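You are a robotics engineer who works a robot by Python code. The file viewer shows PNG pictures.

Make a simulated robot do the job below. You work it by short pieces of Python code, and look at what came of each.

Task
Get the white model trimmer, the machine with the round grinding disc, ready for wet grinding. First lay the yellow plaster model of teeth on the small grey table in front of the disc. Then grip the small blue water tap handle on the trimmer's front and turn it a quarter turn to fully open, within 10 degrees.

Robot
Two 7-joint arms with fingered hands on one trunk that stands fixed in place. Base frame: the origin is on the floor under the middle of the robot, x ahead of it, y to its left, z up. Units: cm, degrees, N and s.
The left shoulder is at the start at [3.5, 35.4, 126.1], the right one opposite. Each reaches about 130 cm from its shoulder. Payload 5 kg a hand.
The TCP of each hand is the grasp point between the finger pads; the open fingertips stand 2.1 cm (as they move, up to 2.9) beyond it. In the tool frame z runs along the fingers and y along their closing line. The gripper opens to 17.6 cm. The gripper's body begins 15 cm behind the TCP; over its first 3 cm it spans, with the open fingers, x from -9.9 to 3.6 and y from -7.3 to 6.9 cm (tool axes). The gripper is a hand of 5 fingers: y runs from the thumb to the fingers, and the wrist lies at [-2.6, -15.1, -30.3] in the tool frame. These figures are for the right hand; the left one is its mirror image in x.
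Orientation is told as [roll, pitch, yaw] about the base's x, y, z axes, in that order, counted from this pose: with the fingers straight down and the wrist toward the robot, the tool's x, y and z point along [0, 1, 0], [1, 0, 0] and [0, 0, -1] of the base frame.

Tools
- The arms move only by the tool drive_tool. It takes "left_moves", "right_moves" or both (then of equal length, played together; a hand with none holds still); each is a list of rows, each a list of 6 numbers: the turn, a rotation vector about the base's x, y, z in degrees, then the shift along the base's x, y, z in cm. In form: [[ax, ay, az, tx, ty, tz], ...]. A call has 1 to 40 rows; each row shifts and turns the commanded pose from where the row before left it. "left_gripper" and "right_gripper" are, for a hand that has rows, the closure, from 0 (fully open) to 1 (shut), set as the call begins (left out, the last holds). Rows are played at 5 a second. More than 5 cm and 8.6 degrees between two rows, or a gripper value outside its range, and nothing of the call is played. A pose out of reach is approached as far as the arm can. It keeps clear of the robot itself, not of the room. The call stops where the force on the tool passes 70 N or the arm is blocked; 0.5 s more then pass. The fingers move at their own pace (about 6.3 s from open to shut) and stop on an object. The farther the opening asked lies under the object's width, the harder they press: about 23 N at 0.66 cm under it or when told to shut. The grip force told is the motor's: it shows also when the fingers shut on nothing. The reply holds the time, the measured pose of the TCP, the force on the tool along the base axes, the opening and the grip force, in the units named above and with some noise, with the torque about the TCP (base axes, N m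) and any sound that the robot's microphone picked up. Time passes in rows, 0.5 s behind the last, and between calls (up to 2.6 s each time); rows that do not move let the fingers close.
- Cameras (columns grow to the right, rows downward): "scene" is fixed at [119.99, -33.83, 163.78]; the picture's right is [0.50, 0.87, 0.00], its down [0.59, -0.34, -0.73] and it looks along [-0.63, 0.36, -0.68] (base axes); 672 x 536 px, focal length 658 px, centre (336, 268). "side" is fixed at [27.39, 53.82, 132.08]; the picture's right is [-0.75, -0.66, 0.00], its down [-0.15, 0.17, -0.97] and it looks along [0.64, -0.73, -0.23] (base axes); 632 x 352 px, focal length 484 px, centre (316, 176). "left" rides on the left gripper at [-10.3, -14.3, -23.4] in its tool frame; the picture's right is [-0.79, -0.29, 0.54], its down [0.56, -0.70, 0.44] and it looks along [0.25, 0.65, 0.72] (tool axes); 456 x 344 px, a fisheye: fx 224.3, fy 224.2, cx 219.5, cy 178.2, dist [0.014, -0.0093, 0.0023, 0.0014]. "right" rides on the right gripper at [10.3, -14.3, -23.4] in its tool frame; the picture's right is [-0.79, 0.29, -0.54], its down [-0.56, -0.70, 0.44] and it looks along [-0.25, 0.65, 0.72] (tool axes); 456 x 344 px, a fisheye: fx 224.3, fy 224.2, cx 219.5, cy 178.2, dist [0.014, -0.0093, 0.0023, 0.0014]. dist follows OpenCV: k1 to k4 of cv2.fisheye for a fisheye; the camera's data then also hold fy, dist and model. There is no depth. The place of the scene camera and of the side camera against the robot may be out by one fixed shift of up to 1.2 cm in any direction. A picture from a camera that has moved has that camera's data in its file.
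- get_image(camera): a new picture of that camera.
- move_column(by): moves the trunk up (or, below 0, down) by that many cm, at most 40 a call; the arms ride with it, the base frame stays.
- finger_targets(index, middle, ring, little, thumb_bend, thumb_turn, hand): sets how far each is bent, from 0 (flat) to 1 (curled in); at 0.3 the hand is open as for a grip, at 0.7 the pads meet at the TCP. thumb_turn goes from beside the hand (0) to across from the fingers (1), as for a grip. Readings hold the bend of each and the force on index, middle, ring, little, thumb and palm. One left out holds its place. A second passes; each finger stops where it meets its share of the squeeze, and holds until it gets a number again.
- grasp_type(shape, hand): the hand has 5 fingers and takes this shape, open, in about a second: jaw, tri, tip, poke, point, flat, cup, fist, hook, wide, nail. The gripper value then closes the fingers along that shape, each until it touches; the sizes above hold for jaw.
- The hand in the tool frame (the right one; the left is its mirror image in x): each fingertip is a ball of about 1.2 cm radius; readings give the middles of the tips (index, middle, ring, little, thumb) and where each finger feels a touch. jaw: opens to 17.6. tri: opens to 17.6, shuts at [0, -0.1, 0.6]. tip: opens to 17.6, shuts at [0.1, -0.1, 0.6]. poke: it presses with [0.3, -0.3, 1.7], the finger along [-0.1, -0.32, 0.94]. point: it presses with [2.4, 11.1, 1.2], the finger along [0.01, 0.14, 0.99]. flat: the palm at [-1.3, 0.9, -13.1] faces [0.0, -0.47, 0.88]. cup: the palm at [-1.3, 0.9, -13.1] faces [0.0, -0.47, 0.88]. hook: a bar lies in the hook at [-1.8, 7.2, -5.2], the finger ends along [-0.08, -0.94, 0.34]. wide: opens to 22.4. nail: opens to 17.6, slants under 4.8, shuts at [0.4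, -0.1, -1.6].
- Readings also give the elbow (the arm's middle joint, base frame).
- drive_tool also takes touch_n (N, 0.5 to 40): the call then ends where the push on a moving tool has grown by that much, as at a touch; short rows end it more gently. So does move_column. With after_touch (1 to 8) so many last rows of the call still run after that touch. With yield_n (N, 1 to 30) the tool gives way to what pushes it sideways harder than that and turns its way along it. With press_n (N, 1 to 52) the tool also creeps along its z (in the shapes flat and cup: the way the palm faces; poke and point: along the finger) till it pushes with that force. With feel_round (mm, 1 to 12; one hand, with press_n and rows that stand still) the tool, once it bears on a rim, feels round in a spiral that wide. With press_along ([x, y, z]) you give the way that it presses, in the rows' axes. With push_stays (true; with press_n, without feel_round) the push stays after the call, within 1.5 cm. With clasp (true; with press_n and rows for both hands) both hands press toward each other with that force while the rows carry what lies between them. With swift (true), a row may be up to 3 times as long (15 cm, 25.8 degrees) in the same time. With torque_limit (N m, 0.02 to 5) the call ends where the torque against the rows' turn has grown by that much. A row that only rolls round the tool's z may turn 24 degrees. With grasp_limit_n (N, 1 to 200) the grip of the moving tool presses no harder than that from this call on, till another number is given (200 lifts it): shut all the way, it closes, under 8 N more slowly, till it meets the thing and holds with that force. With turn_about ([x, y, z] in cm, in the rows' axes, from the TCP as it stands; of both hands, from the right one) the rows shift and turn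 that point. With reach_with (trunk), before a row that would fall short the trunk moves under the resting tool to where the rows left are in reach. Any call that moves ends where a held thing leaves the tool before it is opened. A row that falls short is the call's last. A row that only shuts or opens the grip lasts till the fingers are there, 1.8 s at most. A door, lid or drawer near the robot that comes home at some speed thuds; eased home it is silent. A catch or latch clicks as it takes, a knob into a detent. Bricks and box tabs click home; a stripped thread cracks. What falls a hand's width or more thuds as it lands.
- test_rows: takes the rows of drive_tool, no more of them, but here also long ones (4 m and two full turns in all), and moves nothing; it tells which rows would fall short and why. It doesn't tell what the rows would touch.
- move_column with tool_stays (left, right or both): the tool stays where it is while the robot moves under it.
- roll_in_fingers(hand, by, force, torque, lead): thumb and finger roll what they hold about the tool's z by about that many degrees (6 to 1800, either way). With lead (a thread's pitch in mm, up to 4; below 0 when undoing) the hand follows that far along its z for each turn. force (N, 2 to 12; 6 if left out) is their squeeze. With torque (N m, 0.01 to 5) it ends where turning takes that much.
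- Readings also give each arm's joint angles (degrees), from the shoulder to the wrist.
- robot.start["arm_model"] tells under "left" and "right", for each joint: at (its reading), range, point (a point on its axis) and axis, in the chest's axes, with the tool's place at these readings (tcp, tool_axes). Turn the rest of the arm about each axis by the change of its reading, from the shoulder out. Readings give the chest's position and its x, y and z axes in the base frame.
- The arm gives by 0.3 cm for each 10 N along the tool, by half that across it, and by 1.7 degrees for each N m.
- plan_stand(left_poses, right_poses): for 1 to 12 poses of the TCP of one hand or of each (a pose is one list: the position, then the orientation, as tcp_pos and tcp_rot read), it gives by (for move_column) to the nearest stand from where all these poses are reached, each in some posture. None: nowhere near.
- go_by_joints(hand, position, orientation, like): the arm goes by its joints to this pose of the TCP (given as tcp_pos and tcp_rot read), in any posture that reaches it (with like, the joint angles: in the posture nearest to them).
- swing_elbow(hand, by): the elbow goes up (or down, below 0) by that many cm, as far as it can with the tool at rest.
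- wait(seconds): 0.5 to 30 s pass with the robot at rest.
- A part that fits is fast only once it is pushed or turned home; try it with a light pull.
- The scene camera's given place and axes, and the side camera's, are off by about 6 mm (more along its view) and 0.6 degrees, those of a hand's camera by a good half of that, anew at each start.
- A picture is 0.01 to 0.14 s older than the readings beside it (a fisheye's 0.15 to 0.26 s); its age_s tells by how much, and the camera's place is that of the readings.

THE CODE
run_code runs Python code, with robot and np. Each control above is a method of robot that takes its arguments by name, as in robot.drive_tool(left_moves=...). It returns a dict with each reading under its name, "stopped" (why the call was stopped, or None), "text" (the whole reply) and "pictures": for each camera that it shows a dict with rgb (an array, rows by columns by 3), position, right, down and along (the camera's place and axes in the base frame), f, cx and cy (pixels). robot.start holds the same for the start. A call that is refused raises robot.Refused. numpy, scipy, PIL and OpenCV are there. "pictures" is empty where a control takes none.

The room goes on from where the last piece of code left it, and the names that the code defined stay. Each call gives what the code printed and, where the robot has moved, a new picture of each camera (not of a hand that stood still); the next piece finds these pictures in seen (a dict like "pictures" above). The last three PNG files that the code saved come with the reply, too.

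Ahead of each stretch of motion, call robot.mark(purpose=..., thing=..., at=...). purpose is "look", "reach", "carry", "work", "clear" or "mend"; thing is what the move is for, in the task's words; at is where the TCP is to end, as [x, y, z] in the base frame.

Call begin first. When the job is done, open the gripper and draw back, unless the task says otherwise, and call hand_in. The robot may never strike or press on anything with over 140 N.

Request:
begin()

```text
The code runs in /workdir/runs/start0.
time_s: 0.0
left_tcp_pos: [81.65, 23.4, 120.06]
left_tcp_rot: [0.1, 0.0, 0.0]
left_ft_force: [0.4, -0.6, 0.1]
left_torque: [-0.03, -0.01, -0.01]
left_finger_gap: 17.53
left_grip_force: 0.1
left_shape: jaw
left_bend: [0.3, 0.3, 0.3, 0.3, 0.3, 0.97]
left_finger forces: [0.0, 0.1, 0.1, 0.0, 0.0, 0.0]
left_fingertips: [[-1.08, 10.01, 0.67], [1.93, 10.01, 0.71], [4.83, 10.08, -0.02], [7.48, 9.79, -3.24], [-0.04, -10.13, 0.4]]
left_joint angles: [81.0, 26.0, -40.4, 101.4, 47.0, -113.6, 45.9]
left_elbow: [48.86, 55.2, 118.95]
right_tcp_pos: [69.25, -33.77, 119.42]
right_tcp_rot: [-0.1, -0.1, 0.1]
right_ft_force: [0.1, 1.6, 0.0]
right_torque: [-0.05, 0.01, 0.01]
right_finger_gap: 17.57
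right_grip_force: 0.1
right_shape: jaw
right_bend: [0.3, 0.3, 0.3, 0.3, 0.3, 0.97]
right_finger forces: [0.0, 0.0, 0.0, 0.1, 0.0, 0.0]
right_fingertips: [[1.15, 10.02, 0.59], [-1.9, 9.95, 0.66], [-4.79, 10.07, -0.02], [-7.57, 9.77, -3.18], [-0.01, -10.05, 0.4]]
right_joint angles: [77.7, 43.3, -36.2, 120.4, 61.7, -115.6, 52.6]
right_elbow: [40.65, -68.04, 118.96]
trunk travel left (down, up): [-42.0, 38.1]
chest position: [3.3, 0.03, 126.2]
chest axes: [[0.9972, 0.0, -0.0747], [0.0, 1.0, 0.0], [0.0747, 0.0, 0.9972]]
at 0 s; pictures: scene, right, left, side
```

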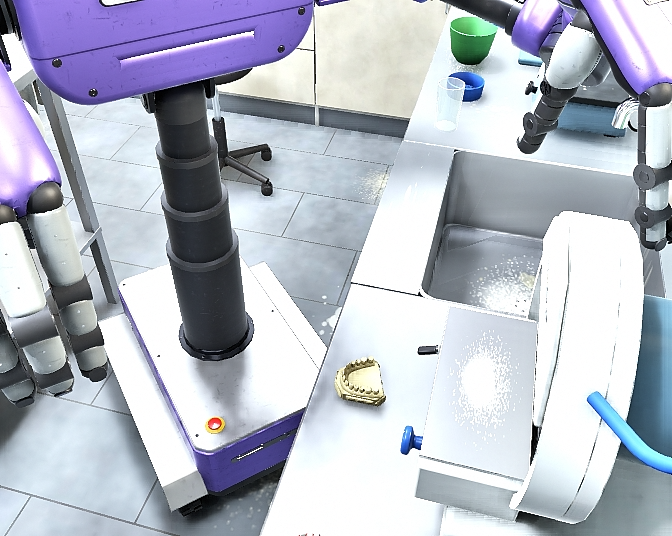

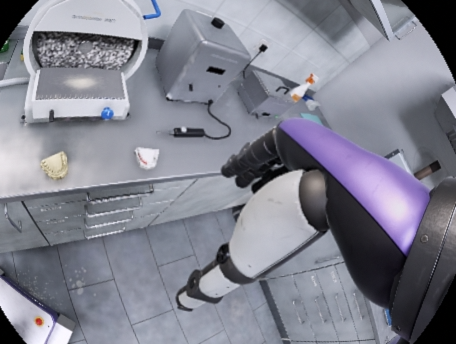

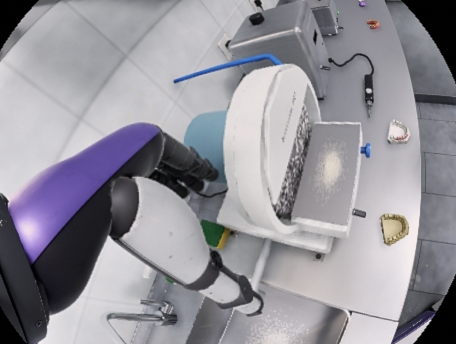

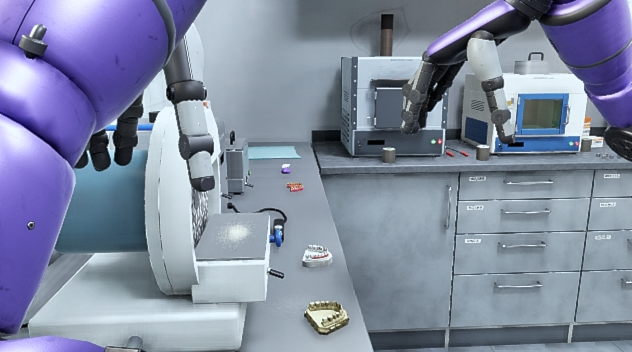

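```python
import numpy as np, cv2
from PIL import Image
S=robot.start
print(S.keys())
P0=S['pictures']
for k,p in P0.items():
    print(k,{a:(b if a!='rgb' else b.shape) for a,b in p.items()})
print(S['arm_model'])
def crop(p,box,s,name):
    im=Image.fromarray(p['rgb']).crop(box)
    im=im.resize((im.width*s,im.height*s),Image.BICUBIC); im.save(name)
crop(P0['scene'],(320,290,560,530),4,'a.png')
crop(P0['side'],(180,190,380,350),5,'b.png')
crop(P0['right'],(10,10,190,200),5,'c.png')
```

```text
dict_keys(['stopped', 'text', 'time_s', 'left_tcp_pos', 'left_tcp_rot', 'left_ft_force', 'left_torque', 'left_finger_gap', 'left_grip_force', 'left_shape', 'left_bend', 'left_finger forces', 'left_fingertips', 'left_joint angles', 'left_elbow', 'right_tcp_pos', 'right_tcp_rot', 'right_ft_force', 'right_torque', 'right_finger_gap', 'right_grip_force', 'right_shape', 'right_bend', 'right_finger forces', 'right_fingertips', 'right_joint angles', 'right_elbow', 'trunk travel left (down, up)', 'chest position', 'chest axes', 'pictures', 'arm_model'])
scene {'position': array([119.99, -33.83, 163.78]), 'right': array([0.4988, 0.8667, 0.    ]), 'down': array([ 0.5919, -0.3407, -0.7305]), 'along': array([-0.6331,  0.3644, -0.6829]), 'f': 657.7, 'cx': 336.0, 'cy': 268.0, 'age_s': 0.105, 'rgb': (536, 672, 3)}
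right {'position': array([ 54.9 , -23.37, 142.88]), 'right': array([ 0.2867, -0.79  ,  0.5419]), 'down': array([-0.7028, -0.5578, -0.4415]), 'along': array([ 0.651 , -0.2542, -0.7153]), 'f': 224.3, 'cx': 219.5, 'cy': 178.2, 'fy': 224.2, 'dist': array([ 0.014 , -0.0093,  0.0023,  0.0014]), 'model': 'fisheye', 'age_s': 0.19, 'rgb': (344, 456, 3)}
left {'position': array([ 67.28,  13.04, 143.57]), 'right': array([-0.2863, -0.7901, -0.5421]), 'down': array([-0.7025,  0.5578, -0.4419]), 'along': array([ 0.6516,  0.2543, -0.7148]), 'f': 224.3, 'cx': 219.5, 'cy': 178.2, 'fy': 224.2, 'dist': array([ 0.014 , -0.0093,  0.0023,  0.0014]), 'model': 'fisheye', 'age_s': 0.181, 'rgb': (344, 456, 3)}
side {'position': array([ 27.39,  53.82, 132.08]), 'right': array([-0.7492, -0.6623,  0.    ]), 'down': array([-0.153 ,  0.1731, -0.973 ]), 'along': array([ 0.6444, -0.729 , -0.231 ]), 'f': 483.6, 'cx': 316.0, 'cy': 176.0, 'age_s': 0.09, 'rgb': (352, 632, 3)}
{'left': {'at': [81.02, 25.99, -40.43, 101.41, 47.01, -113.62, 45.85], 'range': [[-66.0, 170.0], [-23.0, 147.0], [-147.0, 147.0], [2.0, 144.0], [-164.0, 164.0], [-115.0, 115.0], [-172.0, 172.0]], 'point': [[0.17, 26.84, -0.05], [0.17, 35.41, -0.05], [13.49, 41.97, -1.96], [46.02, 55.14, -3.79], [52.53, 46.59, 6.95], [58.97, 25.97, 29.65], [62.66, 25.98, 25.57]], 'axis': [[0.0, -1.0, 0.0], [0.1417, 0.0, 0.9899], [-0.8898, -0.4382, 0.1274], [0.2382, -0.6842, -0.6893], [-0.2054, 0.6582, -0.7243], [-0.5318, -0.6963, -0.4819], [-0.6704, -0.0015, 0.742]], 'slides': [False, False, False, False, False, False, False], 'tcp': [76.68, 23.39, 0.84], 'tool_axes': [[-0.0009, 1.0, 0.0013], [0.996, 0.0007, 0.0889], [0.0889, 0.0013, -0.996]]}, 'right': {'at': [77.72, 43.25, -36.17, 120.43, 61.71, -115.55, 52.58], 'range': [[-66.0, 170.0], [-23.0, 147.0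], [-147.0, 147.0], [2.0, 144.0], [-164.0, 164.0], [-115.0, 115.0], [-172.0, 172.0]], 'point': [[0.17, -26.84, -0.05], [0.17, -35.42, -0.05], [10.86, -45.68, -2.21], [37.85, -68.04, -4.65], [42.89, -58.83, 6.33], [46.59, -36.34, 27.84], [50.28, -36.35, 23.76]], 'axis': [[0.0, -1.0, 0.0], [-0.1984, 0.0, -0.9801], [0.7139, -0.6852, -0.1445], [-0.4251, -0.588, 0.6881], [0.1182, 0.7177, 0.6863], [0.5888, -0.6072, 0.5335], [0.6704, -0.0019, -0.742]], 'slides': [False, False, False, False, False, False, False], 'tcp': [64.3, -33.78, -0.97], 'tool_axes': [[0.0009, 1.0, -0.0018], [0.996, -0.0007, 0.0888], [0.0888, -0.0019, -0.996]]}}
at 0 s; pictures: a.png, b.png, c.png
```

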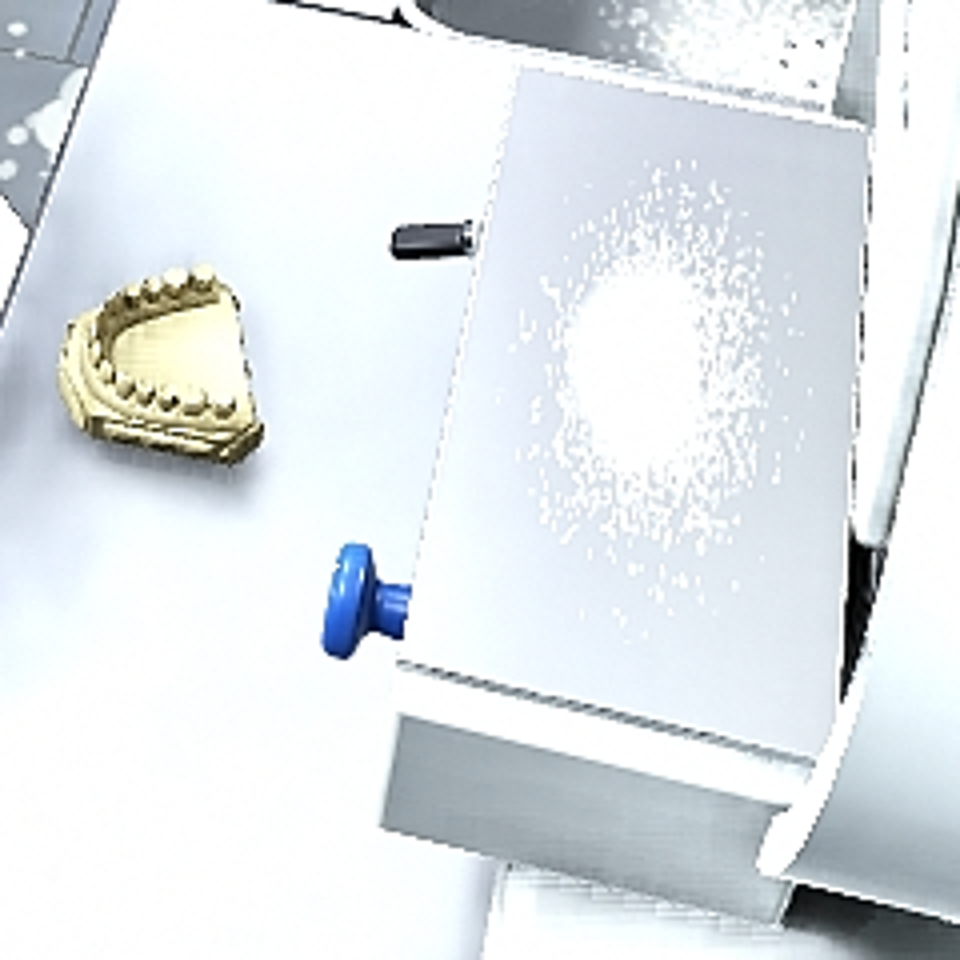

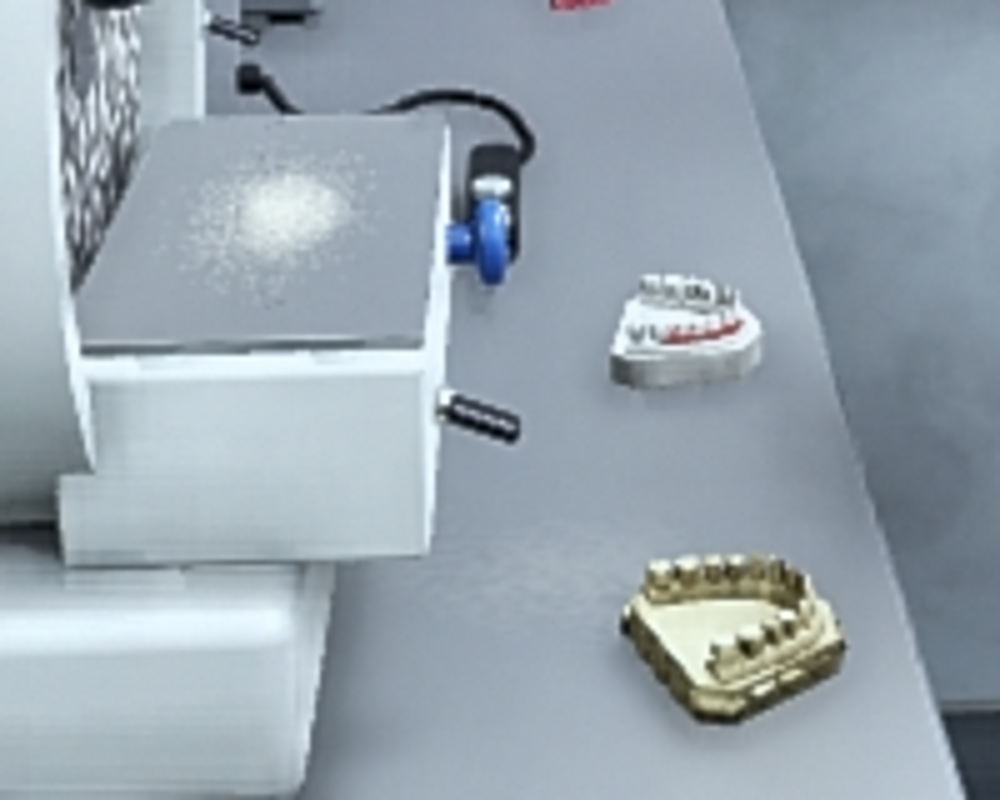

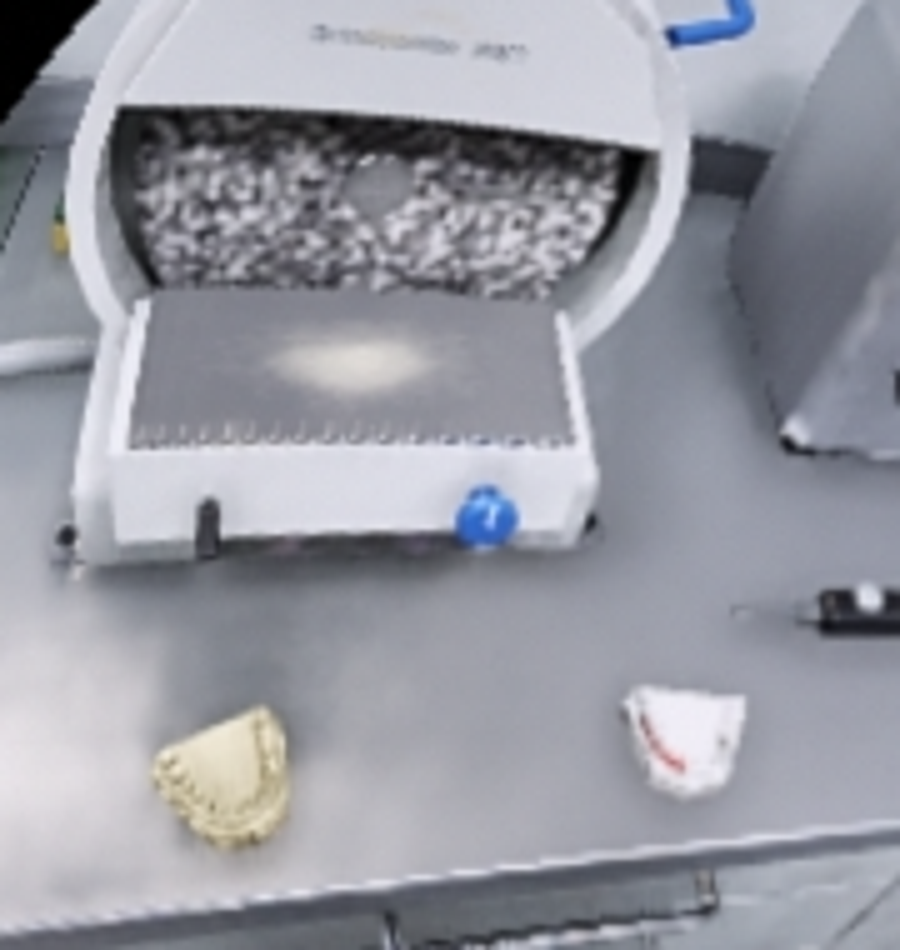

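```python
from scipy.spatial.transform import Rotation as Rot
from scipy.optimize import least_squares
np.set_printoptions(precision=2,suppress=True,linewidth=150)
def ray(p,u,v):
    if p.get('model')=='fisheye':
        x=(u-p['cx'])/p['f']; y=(v-p['cy'])/p['fy']; td=np.hypot(x,y); t=td
        k=p['dist']
        for _ in range(20):
            t=td/(1+k[0]*t**2+k[1]*t**4+k[2]*t**6+k[3]*t**8)
        d=np.array([x/td*np.sin(t),y/td*np.sin(t),np.cos(t)])
    else:
        d=np.array([(u-p['cx'])/p['f'],(v-p['cy'])/p['f'],1])
    d=d[0]*np.array(p['right'])+d[1]*np.array(p['down'])+d[2]*np.array(p['along'])
    return np.array(p['position']),d/np.linalg.norm(d)
def proj(p,X):
    X=np.atleast_2d(X)-np.array(p['position'])
    x=X@np.array(p['right']);y=X@np.array(p['down']);z=X@np.array(p['along'])
    if p.get('model')=='fisheye':
        r=np.hypot(x,y);t=np.arctan2(r,z);k=p['dist']
        td=t*(1+k[0]*t**2+k[1]*t**4+k[2]*t**6+k[3]*t**8)
        return np.c_[p['cx']+p['f']*td*x/r,p['cy']+p['fy']*td*y/r]
    return np.c_[p['cx']+p['f']*x/z,p['cy']+p['f']*y/z]
def tri(obs):
    A=np.zeros((3,3));b=np.zeros(3)
    for p,u,v in obs:
        o,d=ray(p,u,v);M=np.eye(3)-np.outer(d,d);A+=M;b+=M@o
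    X=np.linalg.solve(A,b)
    return X,[np.round(proj(p,X)[0]-[u,v],1) for p,u,v in obs]
def onz(p,u,v,z):
    o,d=ray(p,u,v);return o+d*(z-o[2])/d[2]
crop(P0['left'],(270,100,430,270),6,'a.png')
sc,sd,L,R=P0['scene'],P0['side'],P0['left'],P0['right']
print('knob',tri([(sc,320+345/4,290+600/4),(sd,180+492/5,190+240/5),(R,10+487/5,10+518/5),(L,368,150.5)]))
print('switch tip',tri([(sc,320+394/4,290+241/4),(sd,180+518/5,190+428/5),(R,10+208/5,10+552/5),(L,365,214)]))
print('tab FL',tri([(sc,320+522/4,290+68/4),(sd,180+421/5,190+342/5),(R,10+130/5,10+446/5)]))
print('tab FR',tri([(sc,320+398/4,290+660/4),(sd,180+445/5,190+118/5),(R,10+575/5,10+446/5)]))
print('model',tri([(sc,320+170/4,290+355/4),(sd,180+722/5,190+625/5),(R,10+225/5,10+770/5),(L,393,227)]))
```

```text
knob (array([89.23, -5.76, 99.8 ]), [array([10.3, -2. ]), array([ 1., -0.]), array([-0.6,  3.2]), array([ 1.5, -2.8])])
switch tip (array([78.66,  3.46, 98.83]), [array([ 9. , -1.9]), array([ 0.8, -1. ]), array([-0.9,  3.9]), array([ 1.8, -2.7])])
tab FL (array([ 77.99,   7.88, 103.6 ]), [array([ 6.1, -0.2]), array([ 2. , -2.4]), array([-0.2,  2.9])])
tab FR (array([ 93.27,  -7.53, 103.65]), [array([ 8.6, -0.6]), array([ 2. , -1.7]), array([0.3, 2.6])])
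model (array([74.17, -1.79, 91.14]), [array([ 9.3, -1.3]), array([2.4, 0.1]), array([-0.3,  2.8]), array([ 1.5, -2.7])])
at 0 s; pictures: a.png
```

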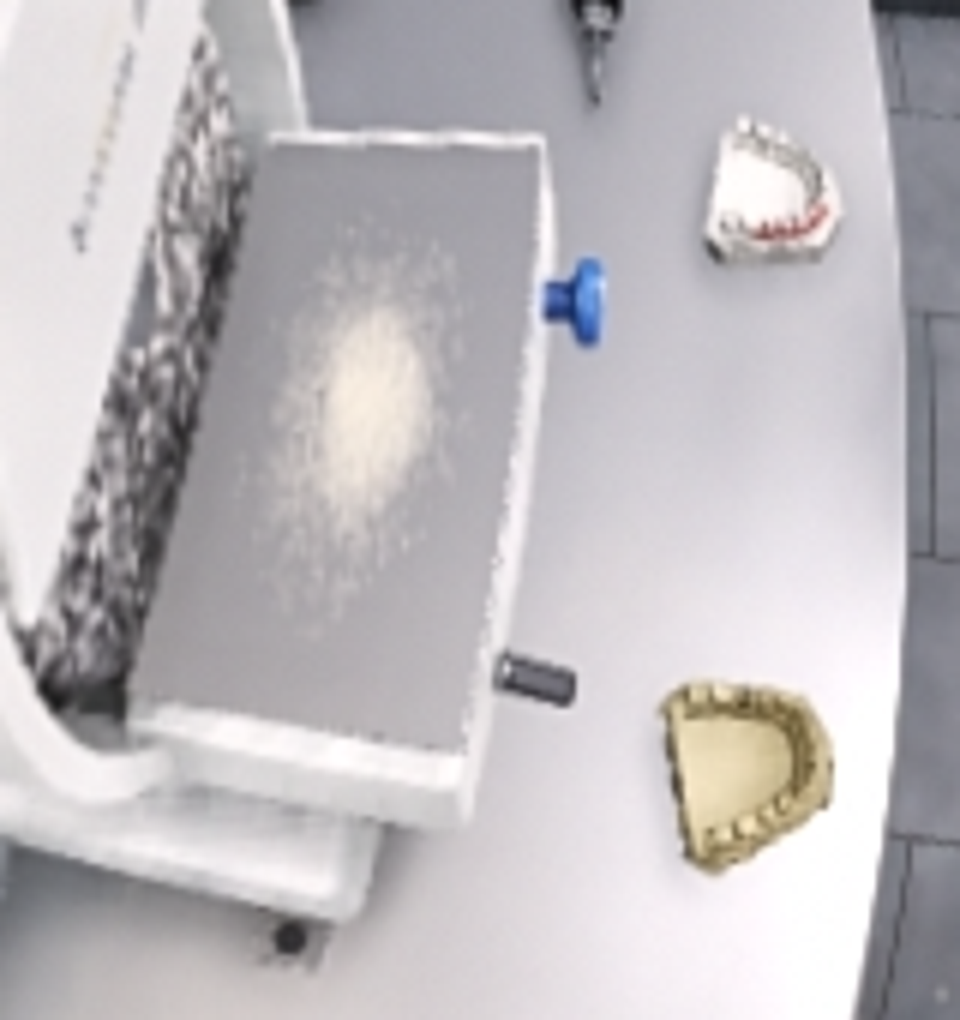

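```python
R0=np.array([[0,1,0],[1,0,0],[0,0,-1]],float).T
def Rm(rpy): return Rot.from_euler('xyz',rpy,degrees=True).as_matrix()@R0
def rpy(M): return Rot.from_matrix(M@R0.T).as_euler('xyz',degrees=True)
def tips(r,h): return np.array(r[h+'_tcp_pos'])+np.array(r[h+'_fingertips'])@Rm(r[h+'_tcp_rot']).T
def avg(cam,n=8):
    ims=[]
    for i in range(n):
        g=robot.get_image(camera=cam)
        p=g['pictures'][cam] if 'pictures' in g else g
        ims.append(p['rgb'].astype(float))
    p=dict(p);p['rgb']=np.clip(np.mean(ims,0),0,255).round().astype(np.uint8);return p,g
A={}
for c in ['scene','side','left','right']:
    A[c],g=avg(c,6)
print(g.keys(), g.get('time_s'))
def view(p,box,s,name,pts=None,rad=None,lines=None):
    im=Image.fromarray(p['rgb']).crop(box)
    im=np.array(im.resize((im.width*s,im.height*s),Image.BICUBIC))
    f=lambda X:((proj(p,X)-box[:2]+0.5)*s-0.5)
    if pts is not None:
        for X,q in zip(np.atleast_2d(pts),f(pts)):
            r=3 if rad is None else int(rad*p['f']/np.linalg.norm(X-p['position'])*s)
            cv2.circle(im,(int(round(q[0])),int(round(q[1]))),r,(255,0,0),1,cv2.LINE_AA)
    if lines is not None:
        for l in lines:
            cv2.polylines(im,[np.round(f(l)).astype(np.int32)],False,(0,200,0),1,cv2.LINE_AA)
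    Image.fromarray(im).save(name)
T=np.r_[tips(S,'left'),tips(S,'right')]
print(T)
view(A['scene'],(0,0,672,536),2,'a.png',T,1.2)
view(A['side'],(40,0,560,220),3,'b.png',T,1.2)
view(A['right'],(0,0,456,344),3,'c.png',T,1.2)
```

```text
dict_keys(['stopped', 'text', 'taken', 'pictures']) None
[[ 91.66  22.32 119.39]
 [ 91.66  25.33 119.35]
 [ 91.73  28.23 120.09]
 [ 91.44  30.87 123.31]
 [ 71.52  23.36 119.66]
 [ 79.27 -32.6  118.85]
 [ 79.2  -35.65 118.78]
 [ 79.33 -38.54 119.47]
 [ 79.03 -41.32 122.63]
 [ 59.2  -33.8  119.  ]]
at 0 s; pictures: a.png, b.png, c.png
```

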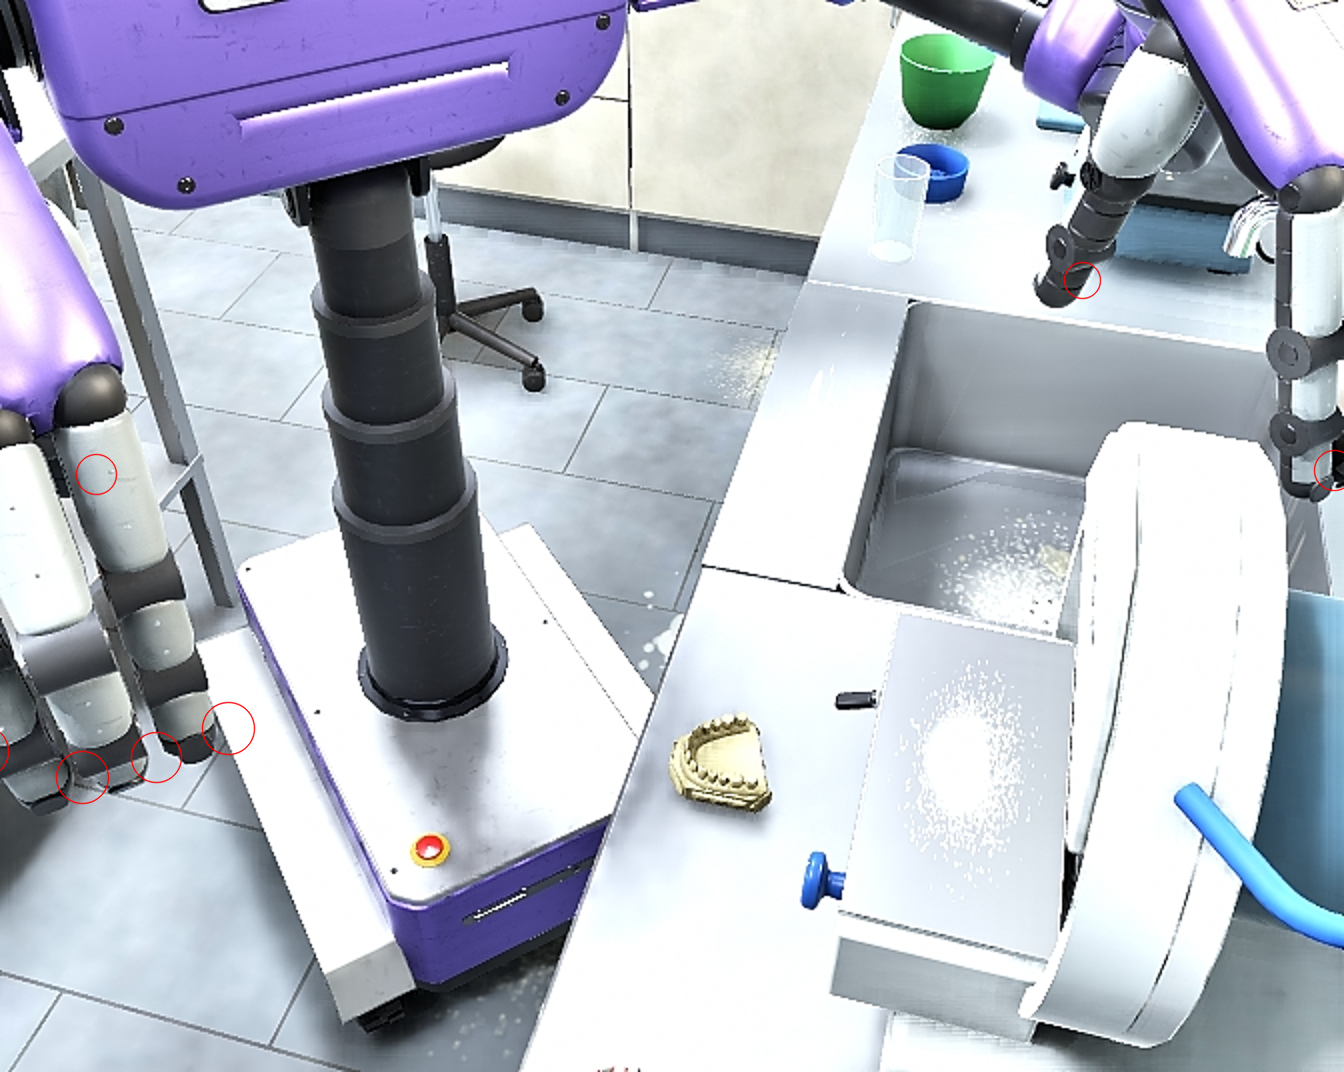

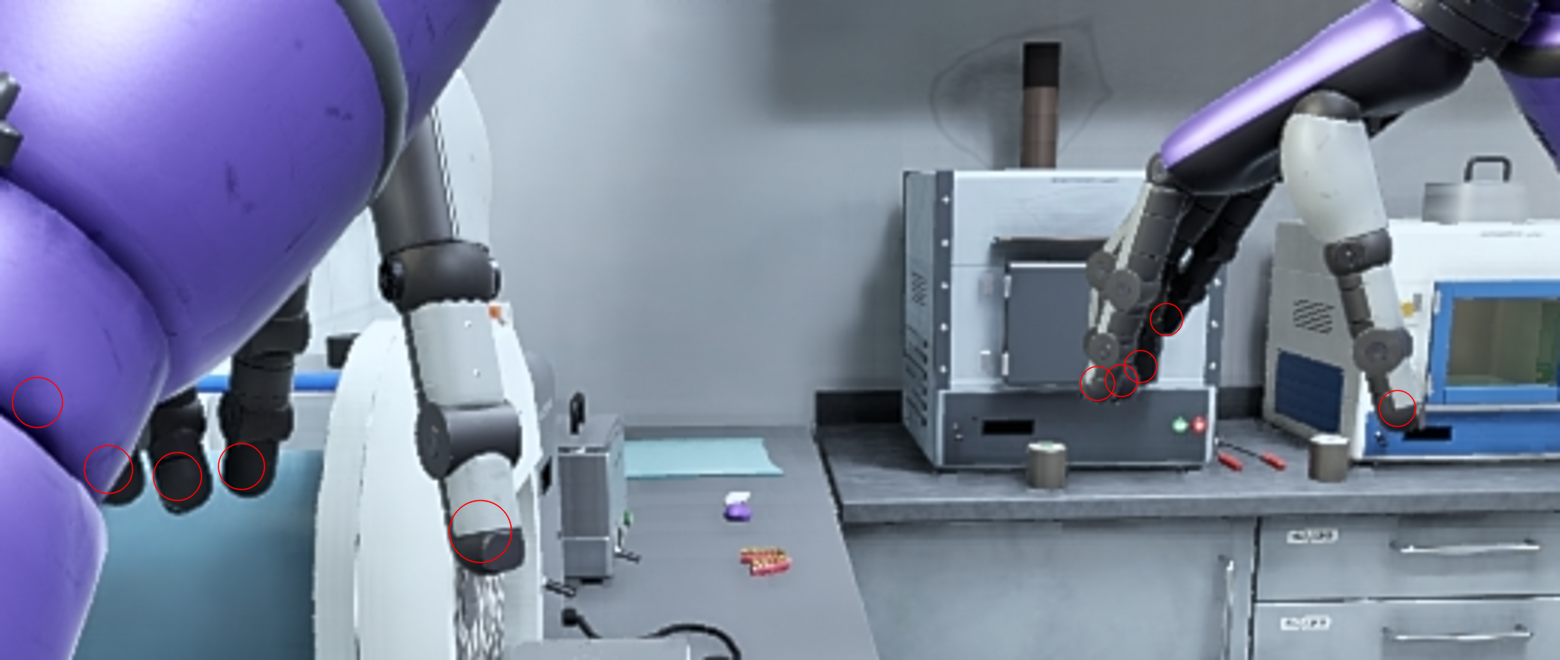

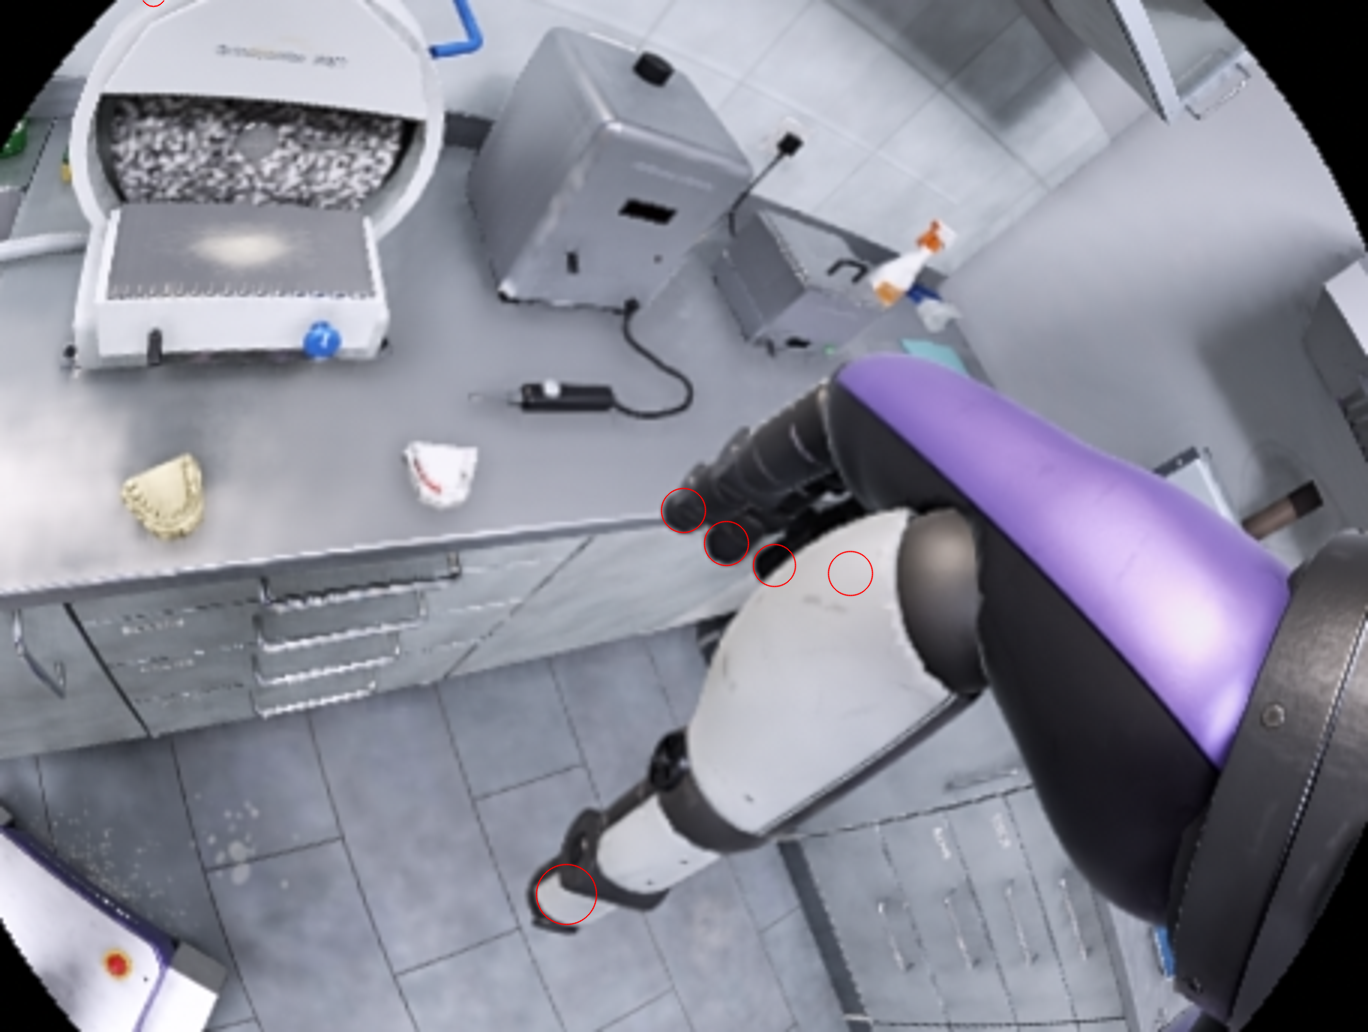

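```python
view(A['left'],(0,0,456,344),3,'a.png',T,1.2)
view(A['scene'],(325,345,405,415),12,'b.png')
view(A['side'],(295,290,360,345),14,'c.png')
```

```text
at 0 s; pictures: a.png, b.png, c.png
```

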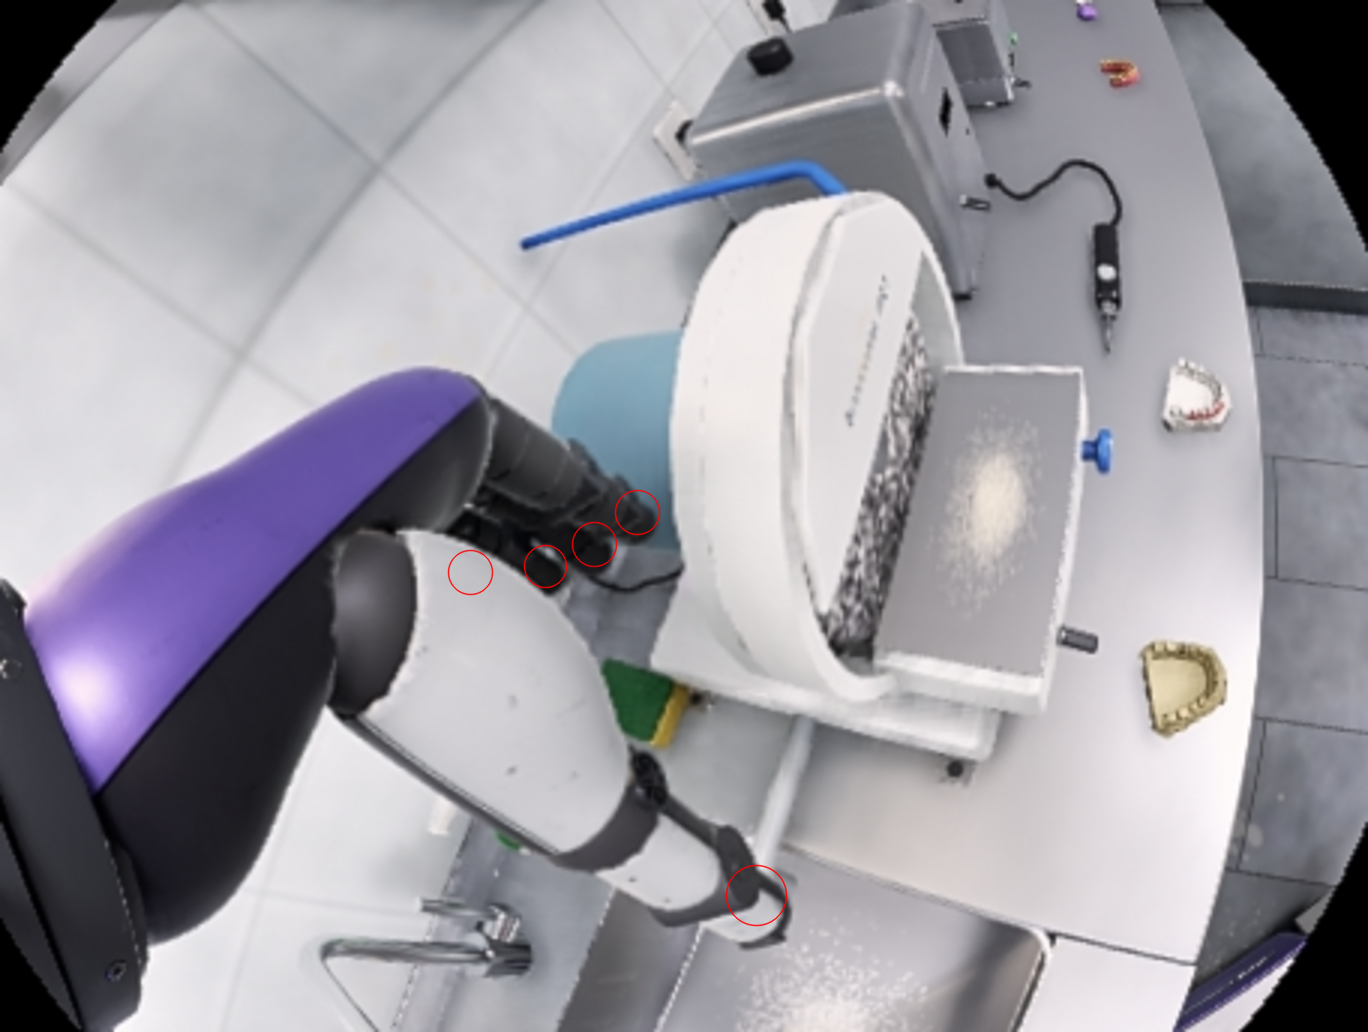

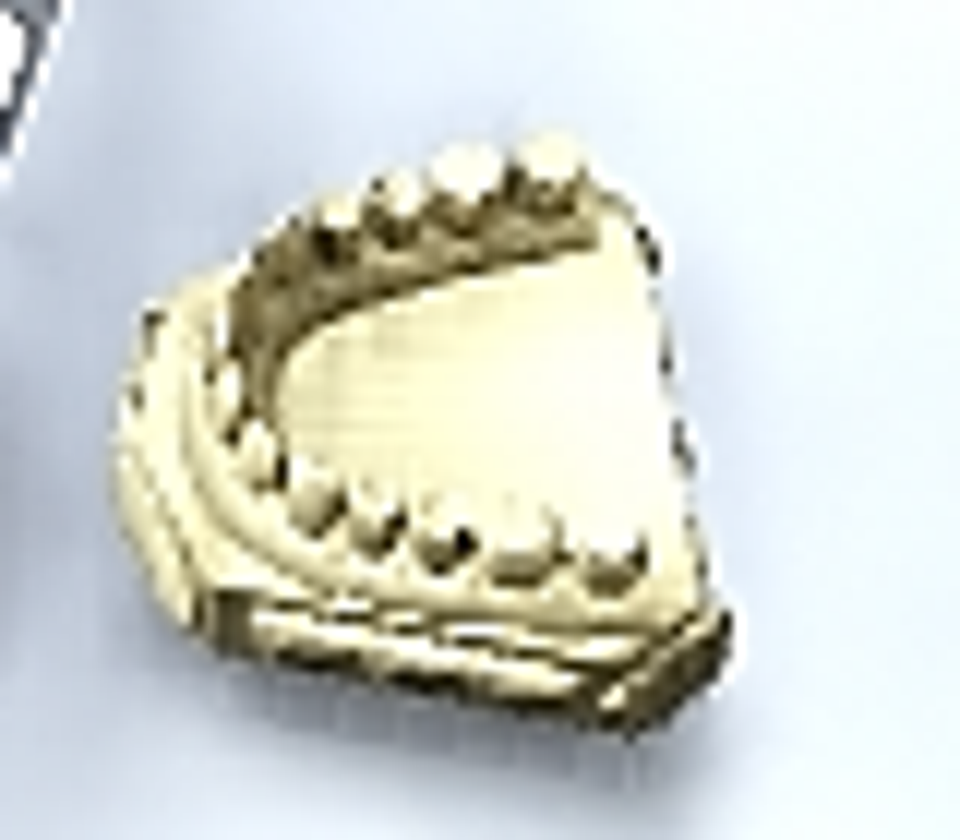

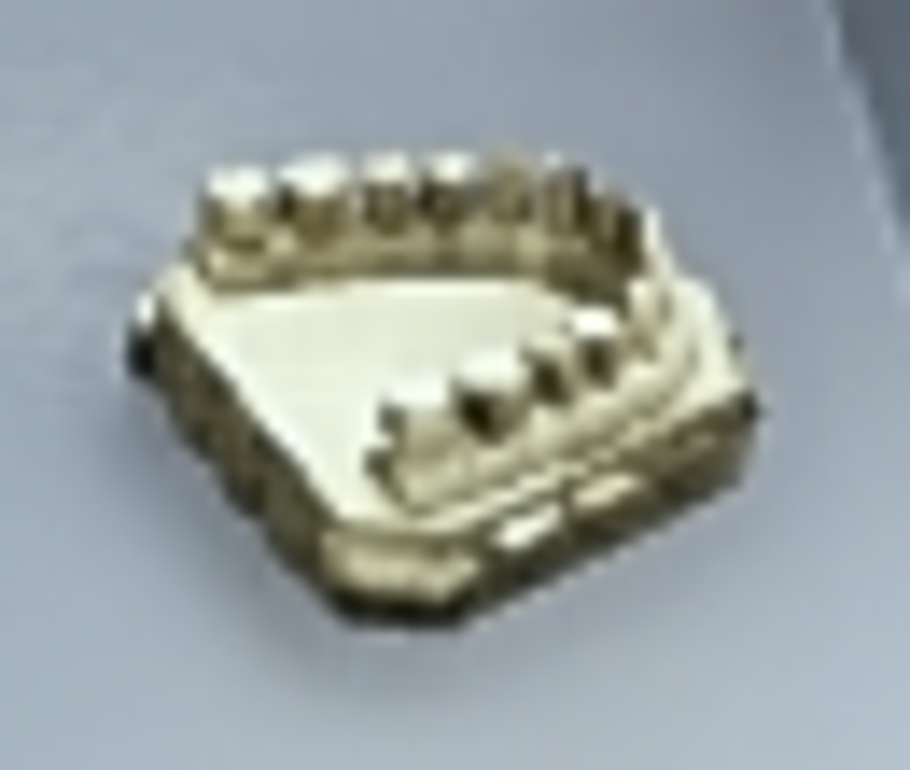

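```python
def cr(p,c,h,s):
    u,v=int(round(c[0])),int(round(c[1]))
    im=Image.fromarray(p['rgb']).crop((u-h,v-h,u+h,v+h));return np.array(im.resize((s,s),Image.BICUBIC))
Image.fromarray(np.r_[np.concatenate([cr(A['scene'],(410,440),24,576),cr(A['side'],(277,238),16,576)],1),np.concatenate([cr(A['left'],(366,150),16,576),cr(A['right'],(107,113),16,576)],1)]).save('a.png')
Image.fromarray(np.concatenate([cr(A['left'],(394,229),24,672),cr(A['right'],(54,165),24,672)],1)).save('b.png')
view(A['side'],(120,80,380,352),4,'c.png')
```

```text
at 0 s; pictures: a.png, b.png, c.png
```

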